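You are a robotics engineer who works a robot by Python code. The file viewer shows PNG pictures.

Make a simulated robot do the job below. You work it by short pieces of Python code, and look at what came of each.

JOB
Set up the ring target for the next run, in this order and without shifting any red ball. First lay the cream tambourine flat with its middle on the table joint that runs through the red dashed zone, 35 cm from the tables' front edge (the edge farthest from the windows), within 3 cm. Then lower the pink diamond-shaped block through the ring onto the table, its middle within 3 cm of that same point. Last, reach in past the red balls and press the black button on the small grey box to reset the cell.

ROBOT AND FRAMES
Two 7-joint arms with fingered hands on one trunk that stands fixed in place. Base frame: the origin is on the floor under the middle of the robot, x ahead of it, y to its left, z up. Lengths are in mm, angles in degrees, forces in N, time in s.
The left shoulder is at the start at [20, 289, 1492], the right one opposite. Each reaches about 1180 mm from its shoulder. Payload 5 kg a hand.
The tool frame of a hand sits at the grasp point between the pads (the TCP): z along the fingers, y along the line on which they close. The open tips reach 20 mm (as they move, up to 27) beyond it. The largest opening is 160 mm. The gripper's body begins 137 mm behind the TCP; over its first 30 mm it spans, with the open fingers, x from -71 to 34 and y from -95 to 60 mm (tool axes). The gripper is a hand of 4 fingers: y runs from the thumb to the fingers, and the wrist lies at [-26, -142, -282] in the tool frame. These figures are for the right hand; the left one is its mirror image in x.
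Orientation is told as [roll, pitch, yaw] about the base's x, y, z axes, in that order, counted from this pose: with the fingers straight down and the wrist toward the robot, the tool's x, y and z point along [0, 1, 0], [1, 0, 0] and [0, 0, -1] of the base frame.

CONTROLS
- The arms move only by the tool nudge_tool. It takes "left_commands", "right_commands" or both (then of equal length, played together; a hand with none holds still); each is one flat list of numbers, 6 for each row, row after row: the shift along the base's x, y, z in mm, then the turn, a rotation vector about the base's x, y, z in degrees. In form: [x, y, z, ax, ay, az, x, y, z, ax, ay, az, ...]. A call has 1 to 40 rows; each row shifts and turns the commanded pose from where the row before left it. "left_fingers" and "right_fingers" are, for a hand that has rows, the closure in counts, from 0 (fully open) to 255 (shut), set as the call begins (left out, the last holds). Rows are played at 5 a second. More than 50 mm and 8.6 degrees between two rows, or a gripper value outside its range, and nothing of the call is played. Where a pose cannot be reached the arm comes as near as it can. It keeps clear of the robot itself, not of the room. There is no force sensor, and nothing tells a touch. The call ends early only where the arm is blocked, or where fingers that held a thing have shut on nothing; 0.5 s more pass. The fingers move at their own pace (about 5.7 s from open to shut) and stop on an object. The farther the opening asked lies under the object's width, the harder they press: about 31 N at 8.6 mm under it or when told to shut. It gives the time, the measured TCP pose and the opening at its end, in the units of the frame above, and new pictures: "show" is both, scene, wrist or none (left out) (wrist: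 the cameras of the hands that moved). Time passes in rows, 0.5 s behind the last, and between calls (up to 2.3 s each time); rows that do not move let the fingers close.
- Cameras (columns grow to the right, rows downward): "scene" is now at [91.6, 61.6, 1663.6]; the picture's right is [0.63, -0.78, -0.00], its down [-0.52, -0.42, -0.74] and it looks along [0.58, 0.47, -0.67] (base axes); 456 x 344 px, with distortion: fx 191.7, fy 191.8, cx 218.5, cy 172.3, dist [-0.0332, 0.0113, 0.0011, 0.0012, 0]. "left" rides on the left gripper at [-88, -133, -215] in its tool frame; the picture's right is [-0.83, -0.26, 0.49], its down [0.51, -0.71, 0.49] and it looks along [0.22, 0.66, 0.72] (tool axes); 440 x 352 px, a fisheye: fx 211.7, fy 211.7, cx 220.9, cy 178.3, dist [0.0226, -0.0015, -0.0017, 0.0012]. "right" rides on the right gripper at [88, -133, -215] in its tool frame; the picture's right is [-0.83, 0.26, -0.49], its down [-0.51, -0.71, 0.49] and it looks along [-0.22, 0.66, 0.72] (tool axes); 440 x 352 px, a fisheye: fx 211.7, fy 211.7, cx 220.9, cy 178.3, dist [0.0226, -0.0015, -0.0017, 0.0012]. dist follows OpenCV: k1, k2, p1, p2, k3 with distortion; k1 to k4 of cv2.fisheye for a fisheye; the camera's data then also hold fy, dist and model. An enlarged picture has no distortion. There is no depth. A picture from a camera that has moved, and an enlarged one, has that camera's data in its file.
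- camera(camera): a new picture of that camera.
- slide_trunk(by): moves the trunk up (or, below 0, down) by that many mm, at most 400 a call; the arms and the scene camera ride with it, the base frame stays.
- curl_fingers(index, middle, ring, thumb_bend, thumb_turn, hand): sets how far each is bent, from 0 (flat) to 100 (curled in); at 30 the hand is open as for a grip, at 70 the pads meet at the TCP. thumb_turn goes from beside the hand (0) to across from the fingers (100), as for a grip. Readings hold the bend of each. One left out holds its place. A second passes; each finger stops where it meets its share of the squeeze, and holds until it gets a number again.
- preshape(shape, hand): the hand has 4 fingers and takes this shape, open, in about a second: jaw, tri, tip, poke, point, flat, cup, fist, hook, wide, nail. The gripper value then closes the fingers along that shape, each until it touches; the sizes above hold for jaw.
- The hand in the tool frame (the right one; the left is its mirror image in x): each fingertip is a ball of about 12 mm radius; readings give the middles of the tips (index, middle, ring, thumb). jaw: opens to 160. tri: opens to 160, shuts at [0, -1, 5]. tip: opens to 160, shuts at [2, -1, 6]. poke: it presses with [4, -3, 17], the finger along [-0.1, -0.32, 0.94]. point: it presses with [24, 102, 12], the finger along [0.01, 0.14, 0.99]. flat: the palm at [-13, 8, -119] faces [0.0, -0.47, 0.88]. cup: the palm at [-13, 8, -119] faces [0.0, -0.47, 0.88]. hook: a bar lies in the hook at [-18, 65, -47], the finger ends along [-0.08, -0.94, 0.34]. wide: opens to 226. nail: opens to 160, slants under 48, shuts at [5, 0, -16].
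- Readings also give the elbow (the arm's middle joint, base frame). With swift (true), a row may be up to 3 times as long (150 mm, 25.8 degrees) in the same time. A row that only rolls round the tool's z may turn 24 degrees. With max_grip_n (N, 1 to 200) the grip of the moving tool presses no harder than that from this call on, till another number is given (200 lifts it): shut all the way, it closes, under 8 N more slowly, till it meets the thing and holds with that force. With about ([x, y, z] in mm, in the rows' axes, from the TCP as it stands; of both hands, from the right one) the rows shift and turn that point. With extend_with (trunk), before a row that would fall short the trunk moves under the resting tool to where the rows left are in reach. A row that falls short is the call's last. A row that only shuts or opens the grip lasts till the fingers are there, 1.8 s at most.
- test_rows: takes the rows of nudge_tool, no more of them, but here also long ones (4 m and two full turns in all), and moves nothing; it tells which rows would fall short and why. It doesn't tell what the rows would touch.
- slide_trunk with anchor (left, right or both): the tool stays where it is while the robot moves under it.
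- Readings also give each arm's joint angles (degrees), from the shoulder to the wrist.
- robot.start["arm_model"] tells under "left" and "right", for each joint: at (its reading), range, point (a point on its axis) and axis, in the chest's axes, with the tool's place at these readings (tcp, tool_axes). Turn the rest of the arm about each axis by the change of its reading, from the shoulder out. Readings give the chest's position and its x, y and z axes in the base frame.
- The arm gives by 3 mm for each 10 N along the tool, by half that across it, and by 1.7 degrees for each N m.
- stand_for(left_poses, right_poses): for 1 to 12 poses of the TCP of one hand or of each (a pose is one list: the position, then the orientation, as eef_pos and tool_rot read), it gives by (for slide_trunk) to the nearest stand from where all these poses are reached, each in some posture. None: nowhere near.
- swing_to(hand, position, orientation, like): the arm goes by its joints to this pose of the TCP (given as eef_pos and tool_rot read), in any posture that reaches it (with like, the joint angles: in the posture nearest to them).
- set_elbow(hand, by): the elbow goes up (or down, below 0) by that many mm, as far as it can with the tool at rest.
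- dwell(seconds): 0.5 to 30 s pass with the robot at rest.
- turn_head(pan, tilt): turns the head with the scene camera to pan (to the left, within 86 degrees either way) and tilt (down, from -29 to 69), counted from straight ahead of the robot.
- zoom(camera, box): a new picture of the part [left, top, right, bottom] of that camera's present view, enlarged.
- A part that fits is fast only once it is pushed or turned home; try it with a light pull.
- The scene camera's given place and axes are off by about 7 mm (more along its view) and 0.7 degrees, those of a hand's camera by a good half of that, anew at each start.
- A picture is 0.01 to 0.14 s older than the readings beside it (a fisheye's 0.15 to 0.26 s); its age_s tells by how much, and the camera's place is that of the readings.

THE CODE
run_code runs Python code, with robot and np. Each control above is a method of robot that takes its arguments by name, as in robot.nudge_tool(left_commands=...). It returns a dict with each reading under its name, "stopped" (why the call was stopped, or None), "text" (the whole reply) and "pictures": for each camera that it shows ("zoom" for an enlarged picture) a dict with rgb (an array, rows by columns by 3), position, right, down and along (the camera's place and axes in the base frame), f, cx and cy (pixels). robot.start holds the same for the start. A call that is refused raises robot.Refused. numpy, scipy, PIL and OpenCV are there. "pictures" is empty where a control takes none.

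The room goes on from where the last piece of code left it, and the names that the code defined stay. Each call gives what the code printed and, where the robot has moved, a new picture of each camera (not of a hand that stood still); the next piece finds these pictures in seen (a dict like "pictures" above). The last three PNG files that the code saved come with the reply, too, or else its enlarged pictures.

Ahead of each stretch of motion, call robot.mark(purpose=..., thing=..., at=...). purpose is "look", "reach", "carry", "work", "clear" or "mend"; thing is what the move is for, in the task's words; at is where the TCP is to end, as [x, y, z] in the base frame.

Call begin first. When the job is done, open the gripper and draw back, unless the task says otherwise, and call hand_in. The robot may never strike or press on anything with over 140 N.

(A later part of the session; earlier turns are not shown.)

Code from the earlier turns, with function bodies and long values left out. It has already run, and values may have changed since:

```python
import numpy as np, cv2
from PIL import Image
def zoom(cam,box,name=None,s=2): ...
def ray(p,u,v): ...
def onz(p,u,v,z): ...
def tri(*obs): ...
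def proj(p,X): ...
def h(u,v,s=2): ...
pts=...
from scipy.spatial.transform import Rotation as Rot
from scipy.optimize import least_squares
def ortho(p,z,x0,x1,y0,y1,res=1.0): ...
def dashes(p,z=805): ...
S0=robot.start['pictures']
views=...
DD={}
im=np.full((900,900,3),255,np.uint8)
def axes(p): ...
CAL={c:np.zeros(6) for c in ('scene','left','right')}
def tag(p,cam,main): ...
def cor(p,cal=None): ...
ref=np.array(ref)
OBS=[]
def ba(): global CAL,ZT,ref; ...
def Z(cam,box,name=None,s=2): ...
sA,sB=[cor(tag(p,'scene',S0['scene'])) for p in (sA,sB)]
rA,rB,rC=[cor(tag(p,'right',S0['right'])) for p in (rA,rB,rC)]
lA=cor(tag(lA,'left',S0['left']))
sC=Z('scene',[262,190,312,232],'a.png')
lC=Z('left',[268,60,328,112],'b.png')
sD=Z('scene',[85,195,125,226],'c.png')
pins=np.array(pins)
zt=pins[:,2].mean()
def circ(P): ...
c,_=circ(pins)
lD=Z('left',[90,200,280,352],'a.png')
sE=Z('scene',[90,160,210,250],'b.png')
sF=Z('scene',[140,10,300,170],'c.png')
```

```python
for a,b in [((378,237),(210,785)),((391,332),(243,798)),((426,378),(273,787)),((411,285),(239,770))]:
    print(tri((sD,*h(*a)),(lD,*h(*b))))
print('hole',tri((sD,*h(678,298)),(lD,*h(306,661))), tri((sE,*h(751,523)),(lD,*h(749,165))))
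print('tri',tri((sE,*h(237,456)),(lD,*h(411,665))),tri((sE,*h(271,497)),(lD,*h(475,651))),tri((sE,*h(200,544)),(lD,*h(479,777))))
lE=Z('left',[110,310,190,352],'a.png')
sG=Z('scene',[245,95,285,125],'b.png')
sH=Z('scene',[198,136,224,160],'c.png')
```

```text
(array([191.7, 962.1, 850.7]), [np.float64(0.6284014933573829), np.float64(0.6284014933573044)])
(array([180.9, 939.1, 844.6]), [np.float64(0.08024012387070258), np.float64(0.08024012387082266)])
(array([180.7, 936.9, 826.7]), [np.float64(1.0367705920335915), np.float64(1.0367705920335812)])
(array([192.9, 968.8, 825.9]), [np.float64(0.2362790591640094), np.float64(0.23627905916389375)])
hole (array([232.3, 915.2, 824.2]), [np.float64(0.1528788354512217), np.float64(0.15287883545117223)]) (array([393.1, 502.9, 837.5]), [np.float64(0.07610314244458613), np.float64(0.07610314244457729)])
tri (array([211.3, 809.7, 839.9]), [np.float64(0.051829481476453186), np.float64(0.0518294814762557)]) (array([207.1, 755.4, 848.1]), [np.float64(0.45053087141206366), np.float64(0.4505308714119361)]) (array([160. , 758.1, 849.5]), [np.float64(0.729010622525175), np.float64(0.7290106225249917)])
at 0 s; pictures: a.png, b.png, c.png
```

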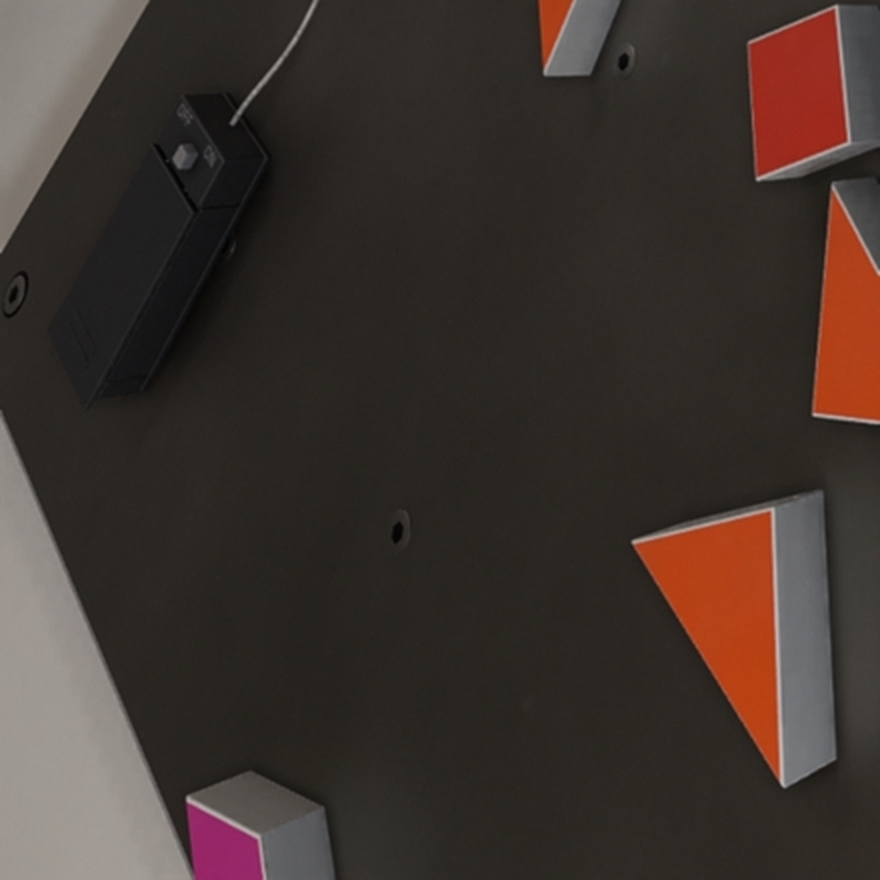

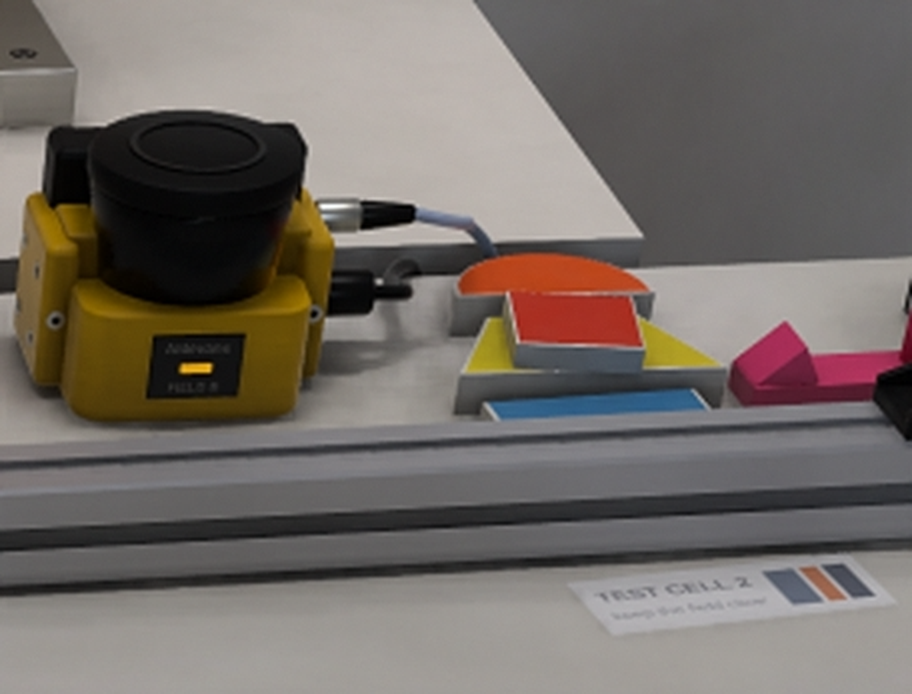

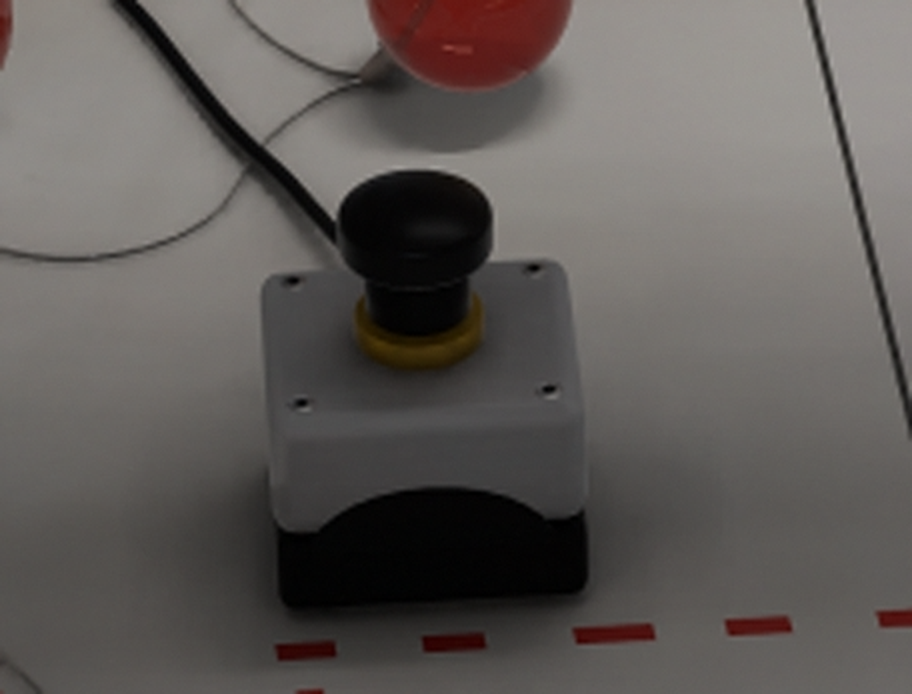

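```python
for z in (845,850,855):
    B=np.array([onz(sD,*h(*q),z) for q in [(378,237),(391,332),(251,489),(239,388)]]);print(B,B.mean(0),[np.linalg.norm(B[i]-B[i-1]).round(1) for i in range(4)],[np.degrees(np.arctan2(*(B[i]-B[i-1])[1::-1])).round(1) for i in range(4)])
BALLS=np.array([onz(sF,*h(*q),ZT+30) for q in [(452,521),(421,547),(339,552),(293,551),(288,591),(272,617),(343,666),(250,679),(211,677)]]);print(BALLS)
print('post',onz(sF,*h(383,529),ZT))
J=np.array([550.3,259.3]);dj=np.array([1005.7,714])-J;dj/=np.linalg.norm(dj);TGT=J+350*dj;print(TGT,dj)
R00=np.array([[0,1,0],[1,0,0],[0,0,-1]],float).T
def Rm(rpy): return Rot.from_euler('xyz',rpy,degrees=True).as_matrix()@R00
def rpy(R): return Rot.from_matrix(R@R00.T).as_euler('xyz',degrees=True)
for name,pose in dict(tam=[800,167,830,0,0,34],tgt=[800,502,830,0,0,34],blk=[165,955,850,0,0,60],b0=[950,843,910,0,-19,31],b1=[950,843,910,0,-30,31],b2=[950,843,910,0,-40,31],p0=[863,790,905,0,0,31],p1=[863,790,885,0,-12,31]).items():
    print(name,robot.stand_for(left_poses=[pose])['text'][:200])
print(robot.stand_for(right_poses=[[800,510,830,0,0,45]])['text'][:200])
```

```text
[[192.9 969.1 845. ]
 [180.9 938.7 845. ]
 [138.7 920.3 845. ]
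 [150.4 950.9 845. ]] [165.7 944.8 845. ] [np.float64(46.2), np.float64(32.7), np.float64(46.0), np.float64(32.7)] [np.float64(23.2), np.float64(-111.6), np.float64(-156.5), np.float64(69.0)]
[[192.3 963.6 850. ]
 [180.3 933.4 850. ]
 [138.4 915.1 850. ]
 [150.1 945.5 850. ]] [165.3 939.4 850. ] [np.float64(45.9), np.float64(32.5), np.float64(45.7), np.float64(32.5)] [np.float64(23.2), np.float64(-111.6), np.float64(-156.5), np.float64(69.0)]
[[191.7 958.1 855. ]
 [179.8 928.1 855. ]
 [138.2 909.9 855. ]
 [149.7 940.1 855. ]] [164.8 934.1 855. ] [np.float64(45.6), np.float64(32.3), np.float64(45.4), np.float64(32.3)] [np.float64(23.2), np.float64(-111.6), np.float64(-156.5), np.float64(69.0)]
[[1238.9  992.   835.4]
 [1123.2  976.5  835.4]
 [1011.3 1088.5  835.4]
 [ 958.8 1160.8  835.4]
 [ 859.2 1067.2  835.4]
 [ 787.4 1029.8  835.4]
 [ 768.   839.4  835.4]
 [ 653.3  931.9  835.4]
 [ 618.1  984.2  835.4]]
post [1165.8 1117.3  805.4]
[798.  506.6] [0.7 0.7]
tam by: -200.0
tgt by: -200.0
blk by: 0.0
b0 by: None
b1 by: -400.0
b2 by: -400.0
p0 by: None
p1 by: -300.0
by: None
at 0 s; pictures: scene
```

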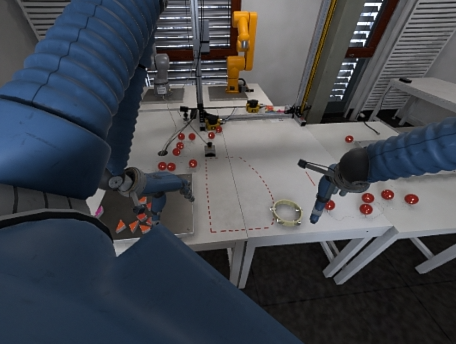

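```python
AM=robot.start['arm_model'];CH=np.array(robot.start['chest position']);CA=np.array(robot.start['chest axes']).T
def fk(q,hand='left',dz=0,full=False):
    m=AM[hand];R=np.eye(3);t=np.zeros(3);P=[]
    for i in range(7):
        a=np.array(m['axis'][i]);a=a/np.linalg.norm(a);p=np.array(m['point'][i])
        P.append(R@p+t)
        Ri=Rot.from_rotvec(a*np.radians(q[i]-m['at'][i])).as_matrix()
        t=t+R@(p-Ri@p);R=R@Ri
    pos=CA@(R@np.array(m['tcp'])+t)+CH+[0,0,dz-6];Rt=CA@R@np.array(m['tool_axes']).T
    if full: return pos,Rt,np.array(P)@CA.T+CH+[0,0,dz]
    return pos,Rt
def ik(pos,R,q0,hand='left',dz=0):
    rg=np.array(AM[hand]['range']);q0=np.clip(q0,rg[:,0]+.1,rg[:,1]-.1)
    def f(q):
        p,Rt=fk(q,hand,dz);return np.r_[p-pos,300*Rot.from_matrix(Rt@R.T).as_rotvec(),0.02*(q-q0)]
    s=least_squares(f,q0,bounds=rg.T);return s.x,np.linalg.norm(s.fun[:6])
q0=np.array(robot.start['left_joint angles']);print(fk(q0,full=True))
for dz in (0,-100,-200,-300):
  print('dz',dz)
  for name,pose in dict(tam=[800,167,830,0,0,34],tgt=[800,502,830,0,0,34],blk=[165,940,850,0,0,113],blk2=[165,940,850,0,0,-21],tgt2=[800,502,825,0,0,60],b1=[950,843,910,0,-30,31],p1=[863,790,885,0,-12,31],p2=[863,790,870,0,-20,31]).items():
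    q,e=ik(np.array(pose[:3]),Rm(pose[3:]),q0,dz=dz);print(name,q,round(e,1),fk(q,dz=dz,full=True)[2][3])
print(robot.test_rows(left_commands=[463,-330,-212,0,0,34])['text'])
```

```text
(array([ 331.2,  493.7, 1043. ]), array([[ 0.,  1.,  0.],
       [ 1., -0.,  0.],
       [ 0.,  0., -1.]]), array([[  20.3,  207.8, 1492.3],
       [  20.3,  288.6, 1492.2],
       [ 122.3,  340. , 1562.7],
       [ 368.1,  480.7, 1700.4],
       [ 324.8,  510. , 1574.2],
       [ 186.8,  519.6, 1330. ],
       [ 220.1,  519.7, 1286.3]]))
dz 0
tam [ 86.1   2.1  31.8  63.3  66.8  46.8 -56.4] 0.0 [ 464.8  287.2 1432.5]
tgt [ 88.9   0.1 -23.   64.8  -0.1   5.8  40.5] 0.0 [ 466.7  303.4 1452. ]
blk [ 96.6  46.9 -33.9  92.4  20.4  13.8  47. ] 0.0 [ 313.   628.4 1497.2]
blk2 [ 56.   60.7 -30.8  49.9 -72.4  87.6  34.3] 0.0 [ 172.4  687.2 1353.9]
tgt2 [ 83.8  23.5  32.5  56.6  72.9  45.6 -60.1] 0.1 [ 432.2  449.9 1418.4]
b1 [64.4 28.2 -4.6  9.3  6.7  9.3 10.7] 49.1 [ 359.6  502.8 1291.8]
p1 [ 71.6  32.9  20.2  19.1 -15.3  -6.8   4.1] 0.2 [ 372.2  521.9 1341. ]
p2 [ 73.1  27.   -9.8  28.6 -15.7  11.1  33.9] 0.1 [ 389.   496.7 1344.3]
dz -100
tam [ 97.3   5.1  33.3  74.9  69.9  50.1 -57.3] 0.0 [ 467.4  309.4 1420.6]
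tgt [101.5   0.1 -21.2  76.2  -3.9   5.5  39.4] 0.0 [ 464.9  301.8 1450.2]
blk [113.1  43.5 -47.2 101.9  13.7  12.1  48.6] 0.0 [ 311.7  615.  1490.9]
blk2 [ 85.6  63.1 -49.2  62.8 -85.5  87.8  30.6] 0.0 [ 196.6  699.4 1356.1]
tgt2 [ 96.6  26.7  29.3  69.2  74.6  49.2 -60. ] 0.0 [ 428.1  474.7 1408.8]
b1 [ 71.3  30.1  -2.2   9.4 -27.8   3.5  39.3] 9.8 [ 374.9  514.5 1236. ]
p1 [ 93.6  33.7   1.1  44.  -26.1  -0.1  22. ] 0.0 [ 394.   536.4 1381.3]
p2 [ 91.6  26.3 -15.4  50.2 -15.9  16.3  29.9] 0.0 [ 417.9  495.  1370. ]
dz -200
tam [106.4   8.8  37.1  82.3  73.9  54.4 -61.9] 0.0 [ 455.   336.5 1391.7]
tgt [113.1   0.4 -20.1  83.6  -8.1   2.1  39. ] 0.0 [ 444.3  303.8 1437.7]
blk [126.6  37.8 -58.4 108.2   6.9   7.5  50.2] 0.0 [ 300.1  585.9 1477.9]
blk2 [100.7  59.  -67.8  70.2 -87.1  94.3  30.8] 0.0 [ 221.8  688.5 1317. ]
tgt2 [106.5 -11.7 -31.4  77.1  -0.5 -15.5  66.7] 0.0 [ 452.2  215.8 1389. ]
b1 [ 92.1  29.2 -12.7  33.7 -20.5   9.6  31.5] 0.0 [ 407.7  513.7 1272.8]
p1 [100.2  17.1 -39.2  53.9 -77.9  18.6 109. ] 0.1 [ 439.2  441.4 1340.4]
p2 [105.2  26.  -18.4  60.9 -19.5  15.1  29.1] 0.0 [ 411.9  494.9 1364.8]
dz -300
tam [126.4 -23.   -2.7  86.2 -42.3 -20.6  92.1] 0.0 [ 372.7  115.5 1409.1]
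tgt [123.8   1.2 -18.9  87.5 -11.4  -3.8  37.9] 0.0 [ 409.9  309.7 1413.4]
blk [137.9  30.9 -67.2 111.5   1.7   0.4  49.8] 0.0 [ 276.6  545.5 1455.9]
blk2 [110.5  54.9 -82.   73.9 -88.8 101.2  32.8] 0.0 [ 236.6  674.2 1267.9]
tgt2 [117.  -11.3 -29.2  81.3  -2.8 -19.9  63.3] 0.0 [ 427.8  218.  1365.9]
b1 [105.5  29.5 -13.9  43.3 -24.    7.6  29. ] 0.0 [ 400.4  515.9 1263. ]
p1 [104.3  10.8 -54.   58.4 -80.3  28.5 121.3] 0.1 [ 445.9  399.8 1279.8]
p2 [117.   26.3 -19.6  66.5 -23.5  10.4  28. ] 0.0 [ 387.6  497.1 1343.1]
every row is in reach
left fingertips at the last pose, as now bent (base frame): [[881.0, 208.0, 828.0], [865.0, 233.0, 827.0], [849.0, 258.0, 833.0], [722.0, 114.0, 830.0]]
at 0 s; pictures: scene
```

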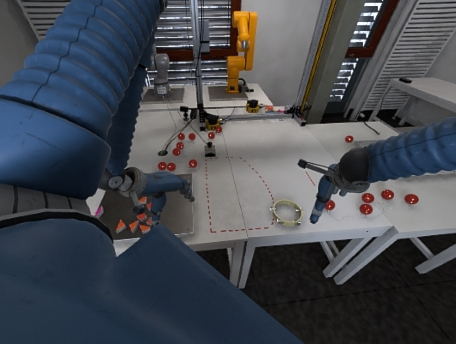

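```python
from scipy.interpolate import CubicSpline, PchipInterpolator
from scipy.special import comb
LAST=robot.start
def pose(hand='left'): return np.array(LAST[hand+'_eef_pos'],float),Rm(LAST[hand+'_tool_rot'])
def bez(C,n=400):
    C=np.array(C,float);k=len(C)-1;t=np.linspace(0,1,n)[:,None]
    return sum(comb(k,i)*t**i*(1-t)**(k-i)*C[i] for i in range(k+1))
def rows(C,R0,R1,v=44,w=7,n=None,rot=(0,1),ramp=2.5):
    P=bez(C);s=np.r_[0,np.cumsum(np.linalg.norm(np.diff(P,axis=0),axis=1))];L=max(s[-1],1e-6)
    rv=Rot.from_matrix(R1@R0.T).as_rotvec(degrees=True);A=np.linalg.norm(rv)/(rot[1]-rot[0])
    def prof(n):
        i=np.arange(n)+.5;x=np.minimum(1,np.minimum(i+.2,n-i+.2)/ramp);return x/x.sum()
    if n is None:
        n=1
        while prof(n).max()*L>v or prof(n).max()*A>w: n+=1
    u=np.r_[0,np.cumsum(prof(n))]
    Q=np.stack([np.interp(u*L,s,P[:,k]) for k in range(3)],1)
    ur=np.clip((u-rot[0])/(rot[1]-rot[0]),0,1)
    return np.c_[np.diff(Q,axis=0),np.diff(ur)[:,None]*rv]
def flat(r): return [float(x) for x in np.array(r).ravel()]
def rep(r):
    global LAST;LAST=r
    print('stopped',r['stopped'],'t',r['time_s'])
    for k in ('left_eef_pos','left_tool_rot','left_grip_width','left_shape','left_bend','left_fingertips','left_joint angles','left_elbow','right_eef_pos','chest position'): print(' ',k,r.get(k))
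    return r
def tips():
    p,R=pose();return p+np.array(LAST['left_fingertips'])@R.T
TAM=np.array([797,172.5]);Rt=Rm([0,0,33.6])
G=np.r_[TAM,905]-6*Rt[:,0]
p,R=pose();L=rows([p,p+[230,-120,0],G+[0,0,120],G],R,Rt,rot=(0,.85))
pr,Rr=pose('right');nR=len(L)-4
RR=np.r_[rows([pr,[590,-280,1150]],Rr,Rr,n=nR),np.zeros((4,6))]
print(len(L),np.abs(RR).max(0),robot.test_rows(left_commands=flat(L),right_commands=flat(RR))['text'])
robot.mark(purpose='reach',thing='cream tambourine',at=[float(G[0]),float(G[1]),830.])
r=rep(robot.preshape(shape='wide',hand='left'))
r=rep(robot.nudge_tool(left_commands=flat(L),right_commands=flat(RR),left_fingers=40))
print(tips())
```

```text
17 [ 9.2 30.4  4.3  0.   0.   0. ] every row is in reach
left fingertips at the last pose, as now bent (base frame): [[881.0, 208.0, 903.0], [865.0, 234.0, 902.0], [850.0, 258.0, 908.0], [722.0, 115.0, 905.0]]
right fingertips at the last pose, as now bent (base frame): [[680.0, -271.0, 1147.0], [681.0, -301.0, 1146.0], [682.0, -330.0, 1152.0], [496.0, -282.0, 1149.0]]
stopped None t 0.9
  left_eef_pos [337.2, 496.8, 1043.2]
  left_tool_rot [-0.1, 0.1, 0.0]
  left_grip_width 222.9
  left_shape wide
  left_bend [19.0, 20.0, 16.0, 0.0, 100.0]
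  left_fingertips [[-11.3, 122.3, -18.5], [19.8, 122.1, -17.2], [49.4, 124.9, -24.1], [0.8, -127.4, -20.3]]
  left_joint angles [124.6, 22.6, -40.8, 144.9, -46.4, 66.9, 2.1]
  left_elbow [366.4, 479.0, 1701.3]
  right_eef_pos [690.6, 51.7, 1103.6]
  chest position [10.4, 4.4, 1491.3]
stopped None t 6.1
  left_eef_pos [798.5, 166.2, 906.2]
  left_tool_rot [0.1, -0.1, 33.6]
  left_grip_width 190.0
  left_shape wide
  left_bend [26.0, 25.0, 24.0, 0.0, 100.0]
  left_fingertips [[-11.8, 106.9, -3.5], [20.5, 108.3, -2.4], [49.8, 107.9, -9.8], [0.0, -108.0, -5.1]]
  left_joint angles [101.9, -12.5, 7.1, 75.3, 86.0, 30.3, -46.9]
  left_elbow [454.3, 187.5, 1547.2]
  right_eef_pos [587.6, -281.5, 1152.2]
  chest position [11.2, -3.2, 1491.1]
[[894.1 215.5 909.9]
 [877.4 243.2 908.8]
 [860.8 267.4 916.3]
 [708.5 106.4 911.1]]
at 6 s; pictures: scene, right, left
```

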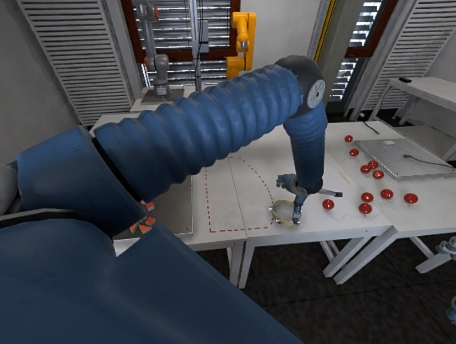

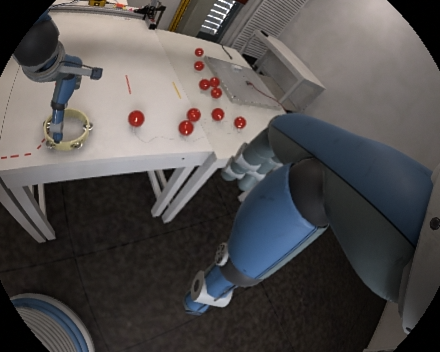

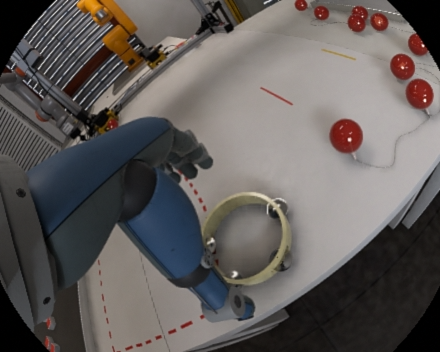

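```python
def mark(p,Xs,name,s=2,col=(0,255,0),rad=3):
    im=np.array(Image.fromarray(p['rgb']).resize((p['rgb'].shape[1]*s,p['rgb'].shape[0]*s),Image.LANCZOS))
    for u,v in proj(p,Xs): cv2.circle(im,(int(round((u+.5)*s-.5)),int(round((v+.5)*s-.5))),rad,col,1)
    Image.fromarray(im).save(name)
def ring(c,r,z,n=36): a=np.linspace(0,2*np.pi,n,endpoint=False);return np.c_[c[0]+r*np.cos(a),c[1]+r*np.sin(a),np.full(n,z)]
X=np.r_[pins,ring(TAM,75,zt),ref,tips()]
l1=Z('left',[160,150,330,330]);mark(l1,X,'a.png')
r1=Z('right',[10,80,110,175]);mark(r1,X,'b.png')
s1=Z('scene',[250,165,340,240]);mark(s1,X,'c.png')
S1={c:robot.camera(camera=c)['pictures'][c] for c in CAL}
ballsR0=Z('scene',[315,125,430,225])
```

```text
at 6 s; pictures: a.png, b.png, c.png
```

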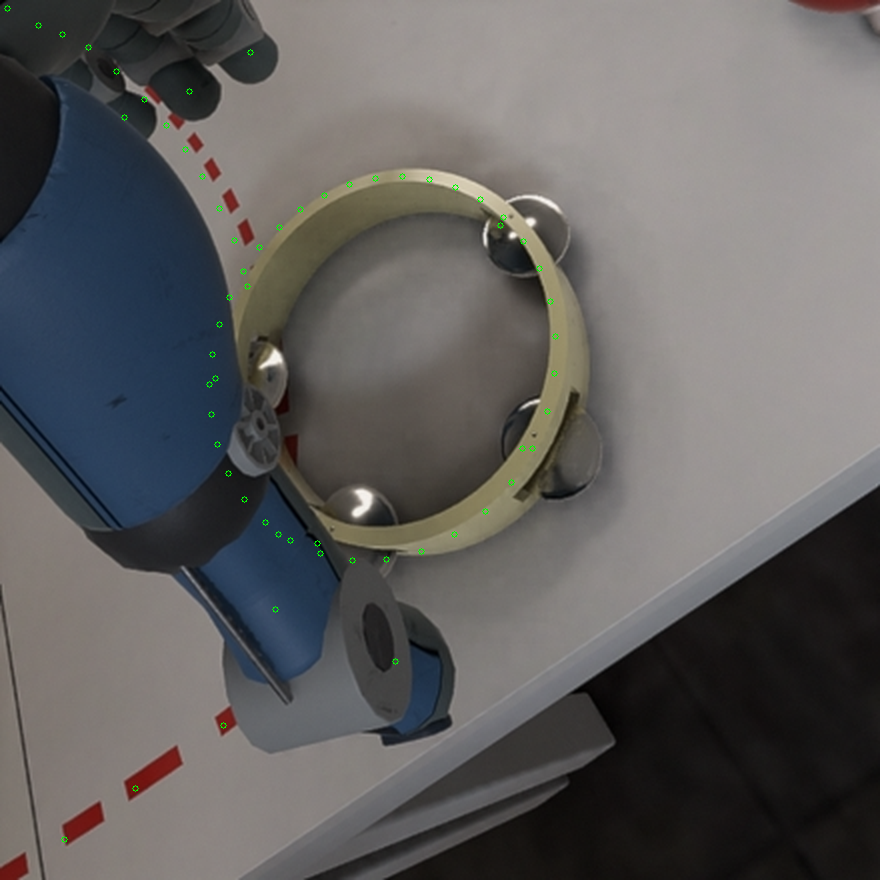

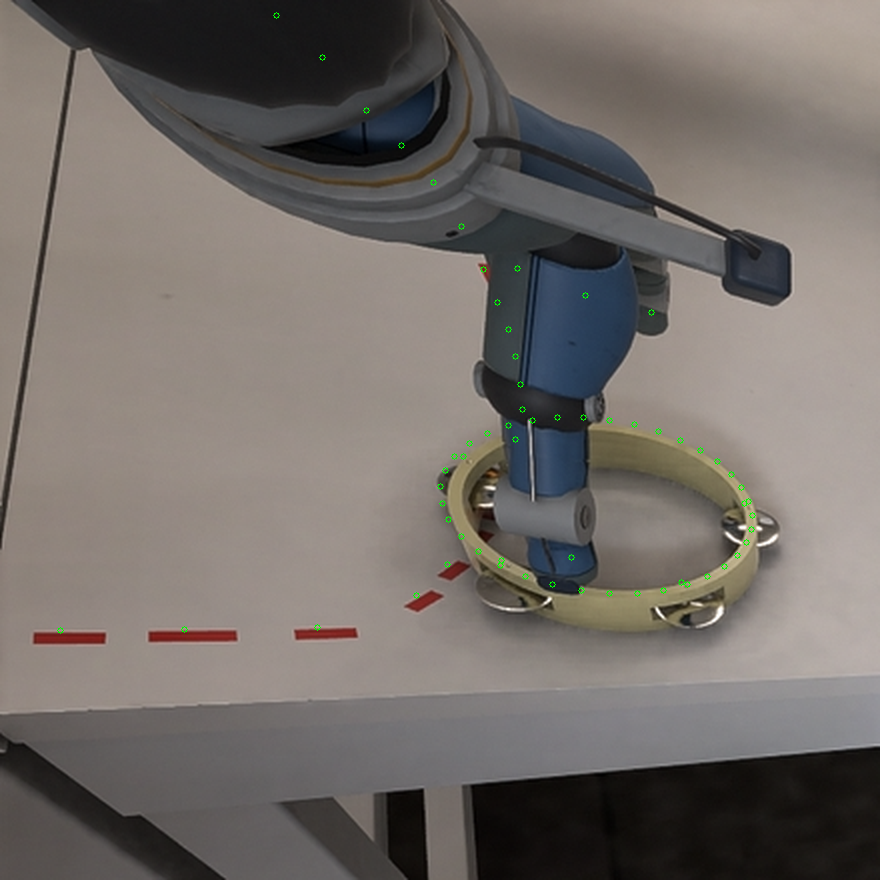

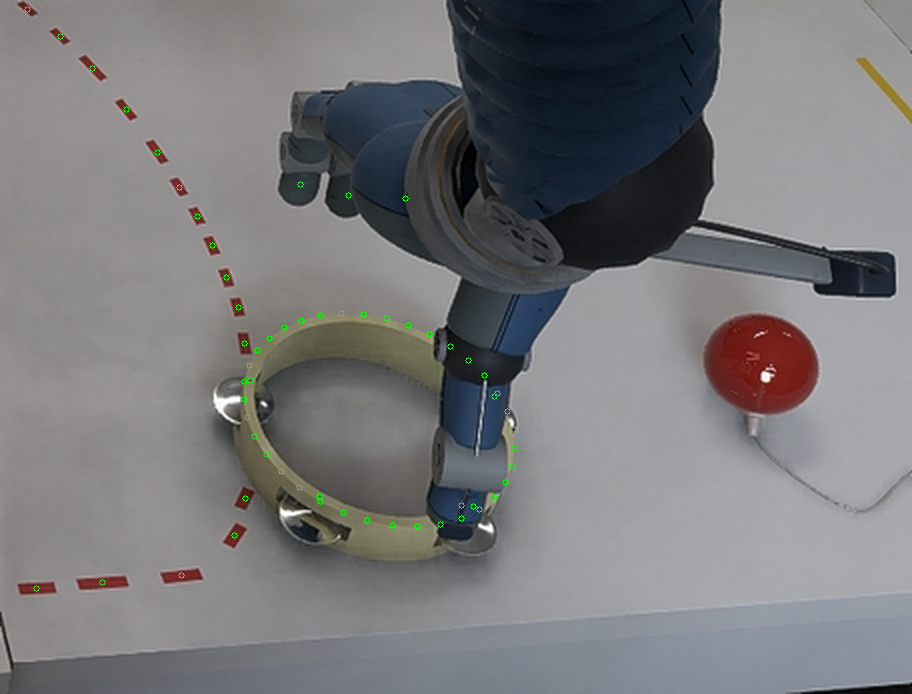

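```python
PT={}
def addpt(name,p,uv): PT.setdefault(name,[]).append((p,h(*uv)))
for i,(a,b,c) in enumerate([((238,272),(215,327),(170,601)),((363,481),(345,606),(483,527)),((637,501),(678,579),(628,304)),((674,302),(743,325),(404,254))]):
    addpt(f'pin{i}',sC,a);addpt(f'pin{i}',rB,b);addpt(f'pin{i}',lC,c)
addpt('pin1',l1,(332,529));addpt('pin2',l1,(534,435));addpt('pin3',l1,(511,216))
addpt('hole',sD,(678,298));addpt('hole',lE,(400,529));addpt('screw',sE,(751,523));addpt('screw',lD,(749,165))
for i,(a,b) in enumerate([((391,384),(179,611)),((522,377),(318,644)),((513,314),(321,612))]):
    addpt(f'bs{i}',sB,a);addpt(f'bs{i}',rC,b)
for p,uv in zip((sA,rA,lA),pts['joint']): addpt('joint',p,uv)
def adddash(p,tol=13):
    n=0
    for cc,P,ar in dashes(p,ZT):
        d=np.linalg.norm(ref-P,axis=1);i=d.argmin()
        if d[i]<tol: OBS.append((p,cc,i));n+=1;print(i,(P-ref[i])[:2],end='; ')
    print()
adddash(Z('left',[80,230,200,352]));adddash(Z('left',[170,165,220,220]));adddash(r1);adddash(Z('scene',[198,165,285,245]))
def ba2():
    global CAL,ZT,ref,PX
    cams=list(CAL);names=list(PT);nr=len(ref)
    ob=[(p,cc,i) for p,cc,i in OBS]+[(p,cc,nr+k) for k,n in enumerate(names) for p,cc in PT[n]]
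    keys=[];D=[];O=[];R0=[];ci=[];vi=[];pi=[]
    for p,cc,i in ob:
        q=cor(p,{c:np.zeros(6) for c in cams});o,d=ray(q,*cc);k=(p['cam'],)+tuple(o)
        if k not in keys: keys.append(k)
        D.append(p['R0'].T@d);O.append(o);R0.append(p['R0']);ci.append(cams.index(p['cam']));vi.append(keys.index(k));pi.append(i)
    D,O,R0=map(np.array,(D,O,R0));nv=len(keys)
    X0=np.array([tri(*[(cor(p),*cc) for p,cc in PT[n]])[0] for n in names])
    sig=np.array([np.array([4,4,6,.45,.45,.45])*(1 if c=='scene' else .6) for c in cams])
    def un(x):
        a=19+6*nv
        return x[:18].reshape(3,6),x[18],x[19:a].reshape(nv,6),np.r_[np.c_[x[a:a+2*nr].reshape(-1,2),np.full(nr,x[18])],x[a+2*nr:].reshape(-1,3)]
    def f(x):
        cal,z,V,P=un(x);c=cal[ci]+V[vi]
        v=np.einsum('nji,nj->ni',R0,P[pi]-O)-c[:,:3];v/=np.linalg.norm(v,axis=1)[:,None]
        d=Rot.from_rotvec(c[:,3:],degrees=True).apply(D)
        return np.r_[((v-d)/0.0008).ravel(),(cal/sig).ravel(),(V/[.7,.7,.7,.08,.08,.08]).ravel()]
    x0=np.r_[np.concatenate([CAL[c] for c in cams]),ZT,np.zeros(6*nv),ref[:,:2].ravel(),X0.ravel()]
    s=least_squares(f,x0,loss='soft_l1',f_scale=2.,x_scale='jac',max_nfev=200)
    cal,ZT,V,P=un(s.x);CAL={c:cal[i] for i,c in enumerate(cams)};ref=P[:nr];PX=dict(zip(names,P[nr:]))
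    cov=np.linalg.pinv(s.jac.T@s.jac)
    print({c:np.round(v,2).tolist() for c,v in CAL.items()},'ZT',ZT,np.sqrt(cov[18,18]),np.std(s.fun));print(np.round(V,2).tolist());print(PX)
ba2()
pins=np.array([PX[f'pin{i}'] for i in range(4)]);print(circ(pins))
```

```text
37 [ 1.7 -0.8]; 32 [  8.3 -10. ]; 38 [ 7.2 -6.3]; 33 [ 8.5 -9.7]; 40 [ 7.4 -6.6]; 41 [ 7.7 -7. ]; 35 [ 8.9 -9.4]; 42 [ 8.  -7.3]; 44 [ 8.4 -7.8]; 43 [ 8.9 -8.3]; 
19 [ 2.4 -6.5]; 21 [ 2.7 -7.5]; 25 [ 3.9 -6.9]; 26 [ 4.1 -6.6]; 27 [ 4.3 -6.4]; 28 [ 4.5 -6.1]; 
19 [-0.6 -1.7]; 34 [-1.3 -5.2]; 36 [-1.3 -5.4]; 38 [-1.4 -5.5]; 37 [-1.3 -5.4]; 40 [-1.4 -5.6]; 
12 [-1.2 -0.8]; 13 [0.1 0.3]; 14 [0.2 0.5]; 15 [0.1 0.4]; 16 [0.1 0.4]; 17 [0.  0.2]; 18 [0.1 0.3]; 19 [0.  0.4]; 20 [0.2 0.3]; 21 [-0.1  0.3]; 25 [-0.1  0.3]; 22 [0.1 0.3]; 26 [-0.1  0.4]; 23 [-0.   0.2]; 27 [-0.2  0.3]; 24 [0.1 0.4]; 28 [-0.2  0.3]; 29 [0.1 0.3]; 30 [-0.2  0.2]; 31 [0.1 0.2]; 32 [0.  0.1]; 33 [0.1 0.2]; 34 [-0.4  0.2]; 35 [0.2 0.2]; 36 [-0.5 -0.1]; 37 [-0.2 -0.2]; 38 [ 0.  -0.3]; 39 [ 0.1 -0.1]; 40 [-0.1 -0.2]; 41 [-0.1 -0.1]; 42 [ 0.  -0.2]; 43 [ 0.2 -0.2]; 44 [ 0.1 -0.2]; 
{'scene': [-5.69, -2.71, 0.71, 0.04, -0.03, 0.14], 'left': [1.15, 0.64, -5.24, 0.0, -0.06, -0.05], 'right': [1.33, 0.23, 7.12, 0.24, 0.12, 0.05]} ZT 799.0272044509279 2.430482465263979 0.6815449997074344
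[[-0.08, -0.07, 0.03, 0.0, -0.01, -0.0], [0.41, 0.38, 0.3, 0.06, 0.03, -0.05], [0.1, 0.32, -0.03, -0.03, 0.04, -0.04], [-0.0, -0.26, -0.13, 0.03, -0.05, 0.03], [-0.29, -0.36, -0.11, -0.04, -0.02, 0.06], [-0.07, -0.01, -0.02, -0.0, 0.0, 0.01]]
{'pin0': array([778.5, 240. , 832.6]), 'pin1': array([729.1, 172.8, 832.7]), 'pin2': array([775.1, 103.4, 832.9]), 'pin3': array([856.4, 123. , 832.7]), 'hole': array([229.3, 910.6, 828.9]), 'screw': array([393.4, 504.9, 831.5]), 'bs0': array([917.2, 855.2, 858.6]), 'bs1': array([962.8, 811.5, 858.1]), 'bs2': array([997.2, 846.2, 859. ]), 'joint': array([552.8, 258.6, 798.6])}
(array([801.8, 171.1]), np.float64(72.71753423818475))
at 6 s; pictures: 066_zoom.png, 068_zoom.png, 070_zoom.png
```

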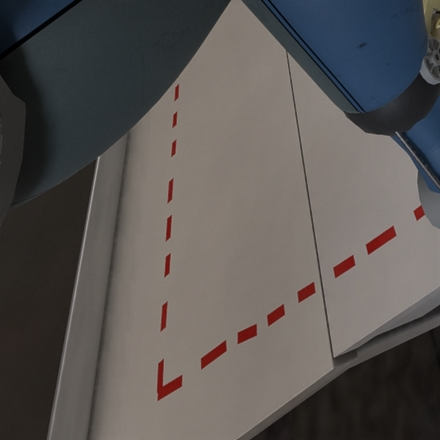

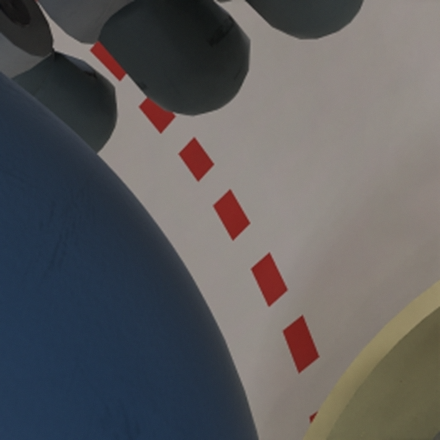

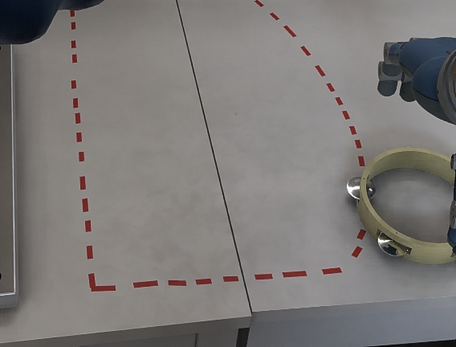

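```python
def prune(th=2.5):
    global OBS
    e=[]
    for p,cc,i in OBS:
        o,d=ray(cor(p),*cc);v=ref[i]-o;e.append(np.linalg.norm(v/np.linalg.norm(v)-d)*1000)
    print(np.array(e));OBS=[o for o,x in zip(OBS,e) if x<th]
prune(3.2);ba2()
pins=np.array([PX[f'pin{i}'] for i in range(4)]);print(circ(pins))
```

```text
[ 0.1  0.3  0.3  0.2  0.3  0.3  0.2  0.2  0.1  0.2  0.1  0.2  0.2  0.1
  0.2  0.3  0.2  0.1  0.2  0.4  0.2  0.   0.3  0.2  0.3  0.1  0.2  0.1
  0.2  0.1  0.2  0.1  0.2  0.   0.2  0.2  0.2  0.2  0.2  0.3  0.8  0.3
  0.4  0.2  0.3  0.3  0.4  0.1  0.6  0.6  0.6  0.6  0.7  0.6  0.6  0.9
  1.   0.9  0.7  0.8  0.9  0.9  1.   1.   1.1  1.3  1.1  1.4  0.2  0.2
  0.2  0.3  0.3  0.5  0.6  0.7  0.3  0.9  1.2  1.3  1.4  1.4  2.1  1.5
  2.1  2.2  1.6  2.7  2.4  2.2  1.7  2.2  2.2  2.5  2.4  0.6  0.2  0.8
  1.1  1.2  1.3  1.4  1.2  1.5  0.6  0.7  0.7  1.   1.1  1.   1.   1.1
  1.2  1.2  1.3  1.5  0.8  0.8  0.9  1.   1.   1.3  0.7  0.6  1.5  0.6
  0.7  0.7  1.4  1.8  1.4  0.9  1.1  1.1  1.1  1.2  1.3  1.4  1.4  1.5
  1.5  1.4  1.4  1.4 12.7  1.2  1.8  1.2  1.6  1.5  1.2  1.5  1.5  1.5
  1.7  2.2  1.5  1.5  1.5  1.5  1.3  1.2  1.4  1.3  1.6  1.3  0.6  0.1
  0.2  0.1  0.1  0.   0.1  0.3  0.2  0.2  0.2  0.1  0.2  0.   0.3  0.
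  0.3  0.   0.1  0.   0.   0.1  0.2  0.2  0.2  0.7  0.1  0.1  0.1  0.1
  0.1  0.2  0.1]
{'scene': [-5.39, -3.2, 0.52, -0.01, -0.06, 0.13], 'left': [0.84, 1.19, -5.07, 0.01, 0.02, -0.07], 'right': [1.58, 0.21, 8.06, 0.22, 0.08, 0.02]} ZT 798.0787686251844 2.4511700931656213 0.27594465003855884
[[-0.08, -0.07, 0.04, 0.0, -0.01, -0.0], [0.35, 0.41, 0.27, 0.05, 0.02, -0.05], [0.1, 0.36, 0.04, -0.04, 0.03, -0.04], [-0.03, -0.26, -0.2, 0.04, -0.02, 0.03], [-0.22, -0.39, -0.06, -0.03, -0.01, 0.05], [-0.06, -0.02, -0.03, -0.0, 0.0, 0.0]]
{'pin0': array([778.6, 239.9, 831.8]), 'pin1': array([728.9, 172.7, 832.3]), 'pin2': array([774.8, 103.3, 832.6]), 'pin3': array([856.2, 122.9, 832.2]), 'hole': array([229.1, 913.2, 826. ]), 'screw': array([393.3, 505.1, 830.4]), 'bs0': array([917.1, 855.5, 857.6]), 'bs1': array([962.7, 811.8, 857. ]), 'bs2': array([997.1, 846.5, 857.9]), 'joint': array([552.9, 258.4, 797.7])}
(array([801.6, 170.9]), np.float64(72.69288077486648))
at 6 s; pictures: none, as the robot has not moved
```

```python
TAM=circ(pins)[0]
G=np.r_[TAM,824]-6*Rt[:,0]
p,R=pose()
r=rep(robot.nudge_tool(left_commands=flat(rows([p,G+[0,0,50],G],R,Rt,v=25,ramp=2))))
r=rep(robot.nudge_tool(left_commands=[0]*6,left_fingers=130,max_grip_n=14))
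print(tips())
l2=Z('left',[130,110,320,330],'a.png');r2=Z('right',[20,90,110,175],'b.png');s2=Z('scene',[255,180,325,240],'c.png')
```

```text
stopped None t 7.6
  left_eef_pos [806.2, 165.9, 824.0]
  left_tool_rot [0.2, 0.0, 33.6]
  left_grip_width 190.0
  left_shape wide
  left_bend [26.0, 25.0, 24.0, 0.0, 100.0]
  left_fingertips [[-11.8, 106.9, -3.5], [20.5, 108.3, -2.4], [49.8, 107.9, -9.8], [0.0, -108.0, -5.1]]
  left_joint angles [90.8, -11.9, 6.3, 63.7, 85.4, 31.1, -49.0]
  left_elbow [453.2, 191.4, 1463.7]
  right_eef_pos [587.4, -281.3, 1152.2]
  chest position [11.4, -3.1, 1491.2]
stopped None t 9.3
  left_eef_pos [806.3, 165.7, 823.9]
  left_tool_rot [0.2, 0.1, 33.6]
  left_grip_width 140.9
  left_shape wide
  left_bend [36.0, 35.0, 40.0, 34.0, 98.0]
  left_fingertips [[-11.2, 80.7, 6.1], [19.3, 82.5, 5.9], [48.6, 74.1, 0.4], [0.3, -91.2, 4.3]]
  left_joint angles [90.8, -11.8, 6.5, 63.7, 85.6, 31.1, -49.2]
  left_elbow [459.2, 193.7, 1461.7]
  right_eef_pos [587.7, -281.3, 1152.0]
  chest position [11.5, -3.1, 1491.1]
[[879.7 201.  817.6]
 [864.3 227.4 817.9]
 [841.1 247.2 823.5]
 [730.2 115.5 819.8]]
at 9 s; pictures: scene, left, a.png, b.png, c.png
```

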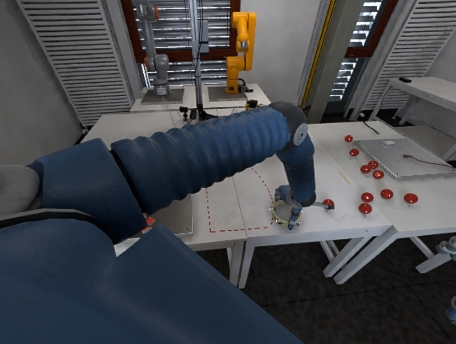

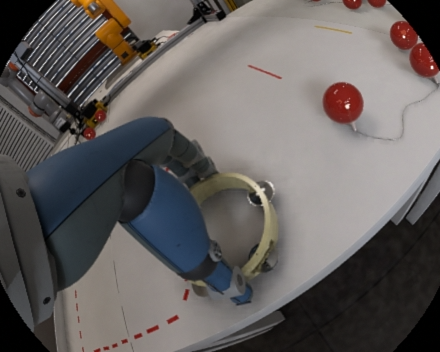

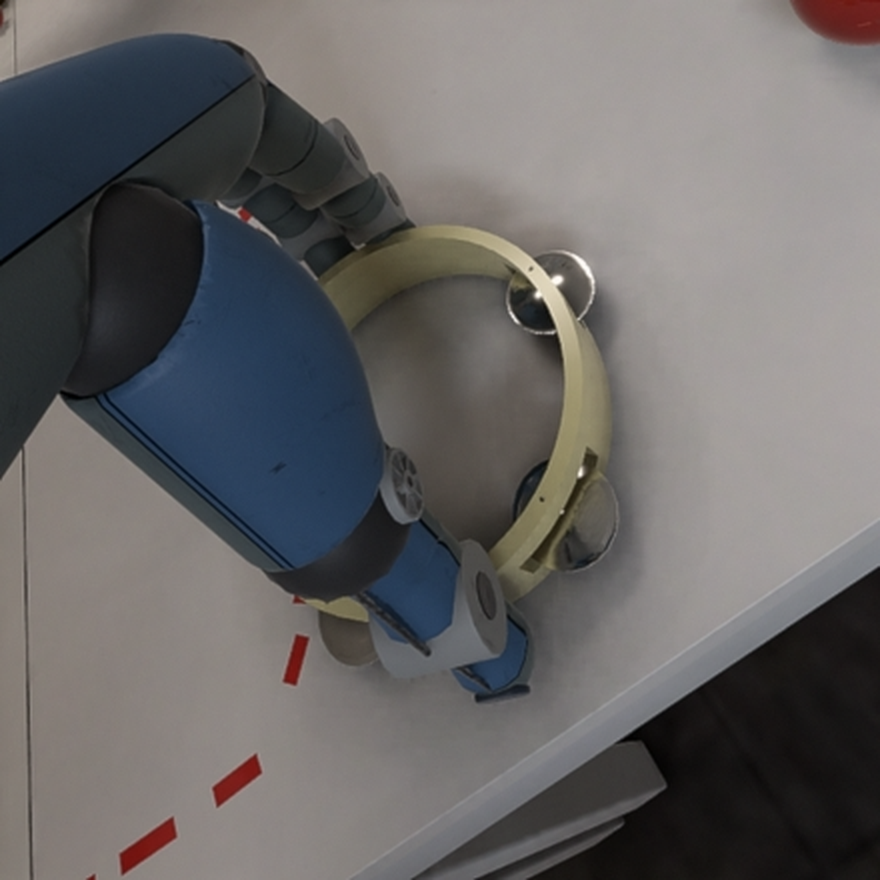

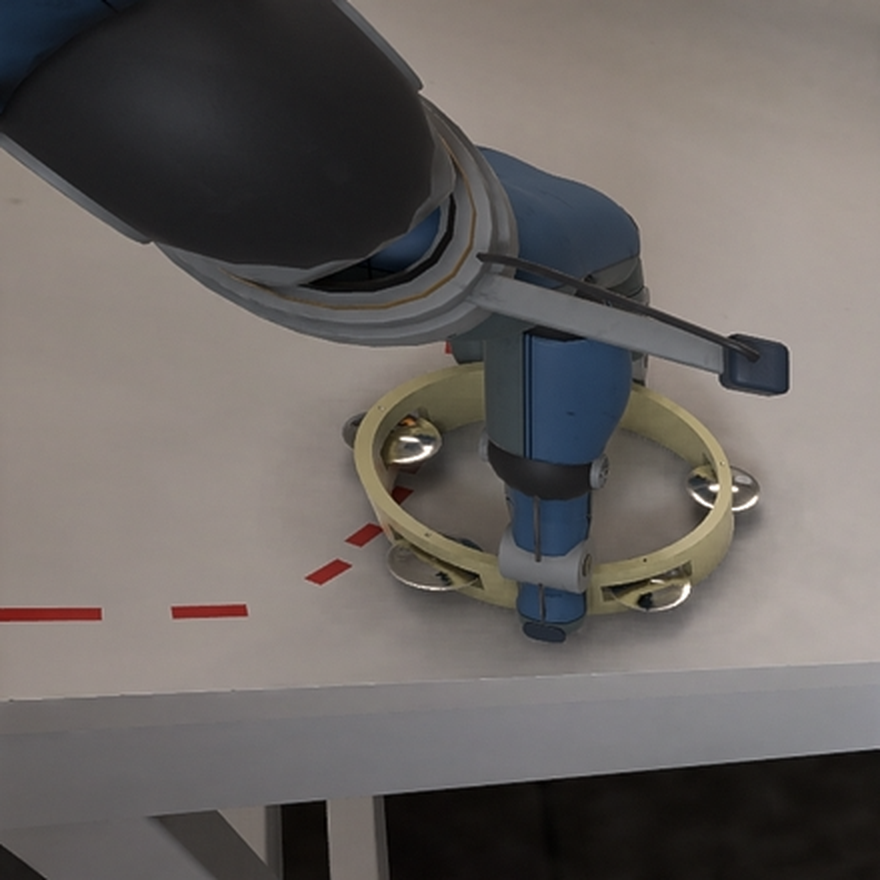

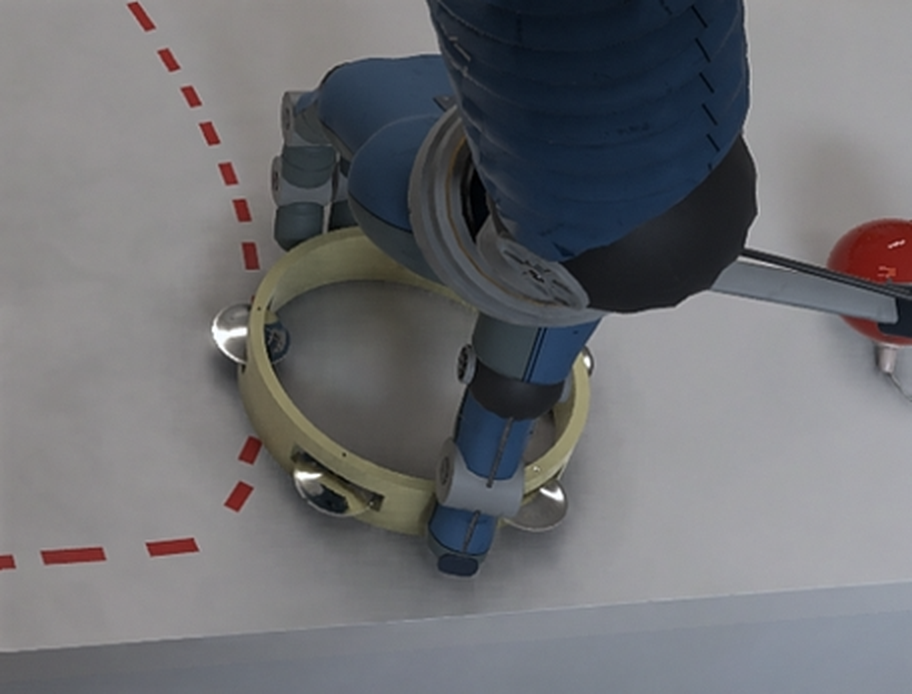

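```python
J=PX['joint'][:2];Jf=(onz(cor(sB),*h(738,495),ZT)+onz(cor(rC),*h(516,766),ZT))[:2]/2
dj=(Jf-J)/np.linalg.norm(Jf-J);TGT=J+350*dj;print(J,Jf,TGT)
pp=[onz(r2,*h(*q),832.2) for q in [(381,408),(428,535),(645,560),(721,463)]];print(circ(pp),circ(tips()))
cen=(circ(pp)[0]+circ(tips())[0])/2
p,R=pose();E=np.r_[TGT+(p[:2]-cen),824]
robot.mark(purpose='carry',thing='cream tambourine',at=flat(E))
L=rows([p,p+[0,0,75],E+[0,0,85],E+[0,0,14]],R,R,v=36)
print(robot.test_rows(left_commands=flat(L))['text'])
r=rep(robot.nudge_tool(left_commands=flat(L)))
l3=Z('left',[130,110,320,330],'a.png');r3=Z('right',[0,30,90,120],'b.png');s3=Z('scene',[195,140,275,215],'c.png')
```

```text
[552.9 258.4] [1012.8  718.8] [800.3 506. ]
(array([798.1, 167.2]), np.float64(72.24006511834011)) (array([797.4, 171.4]), np.float64(87.43426937255971))
every row is in reach
left fingertips at the last pose, as now bent (base frame): [[881.0, 539.0, 834.0], [865.0, 565.0, 834.0], [843.0, 584.0, 840.0], [732.0, 453.0, 836.0]]
stopped None t 12.6
  left_eef_pos [809.6, 503.7, 839.0]
  left_tool_rot [-0.1, 0.1, 33.7]
  left_grip_width 140.8
  left_shape wide
  left_bend [36.0, 35.0, 40.0, 34.0, 98.0]
  left_fingertips [[-11.2, 80.7, 6.1], [19.3, 82.5, 5.9], [48.6, 74.1, 0.4], [0.3, -91.2, 4.3]]
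  left_joint angles [93.0, 13.7, -0.6, 65.9, 54.1, 14.7, -37.0]
  left_elbow [455.7, 395.5, 1477.6]
  right_eef_pos [588.3, -280.7, 1153.8]
  chest position [13.0, 1.1, 1490.3]
at 13 s; pictures: scene, left, a.png, b.png, c.png
```

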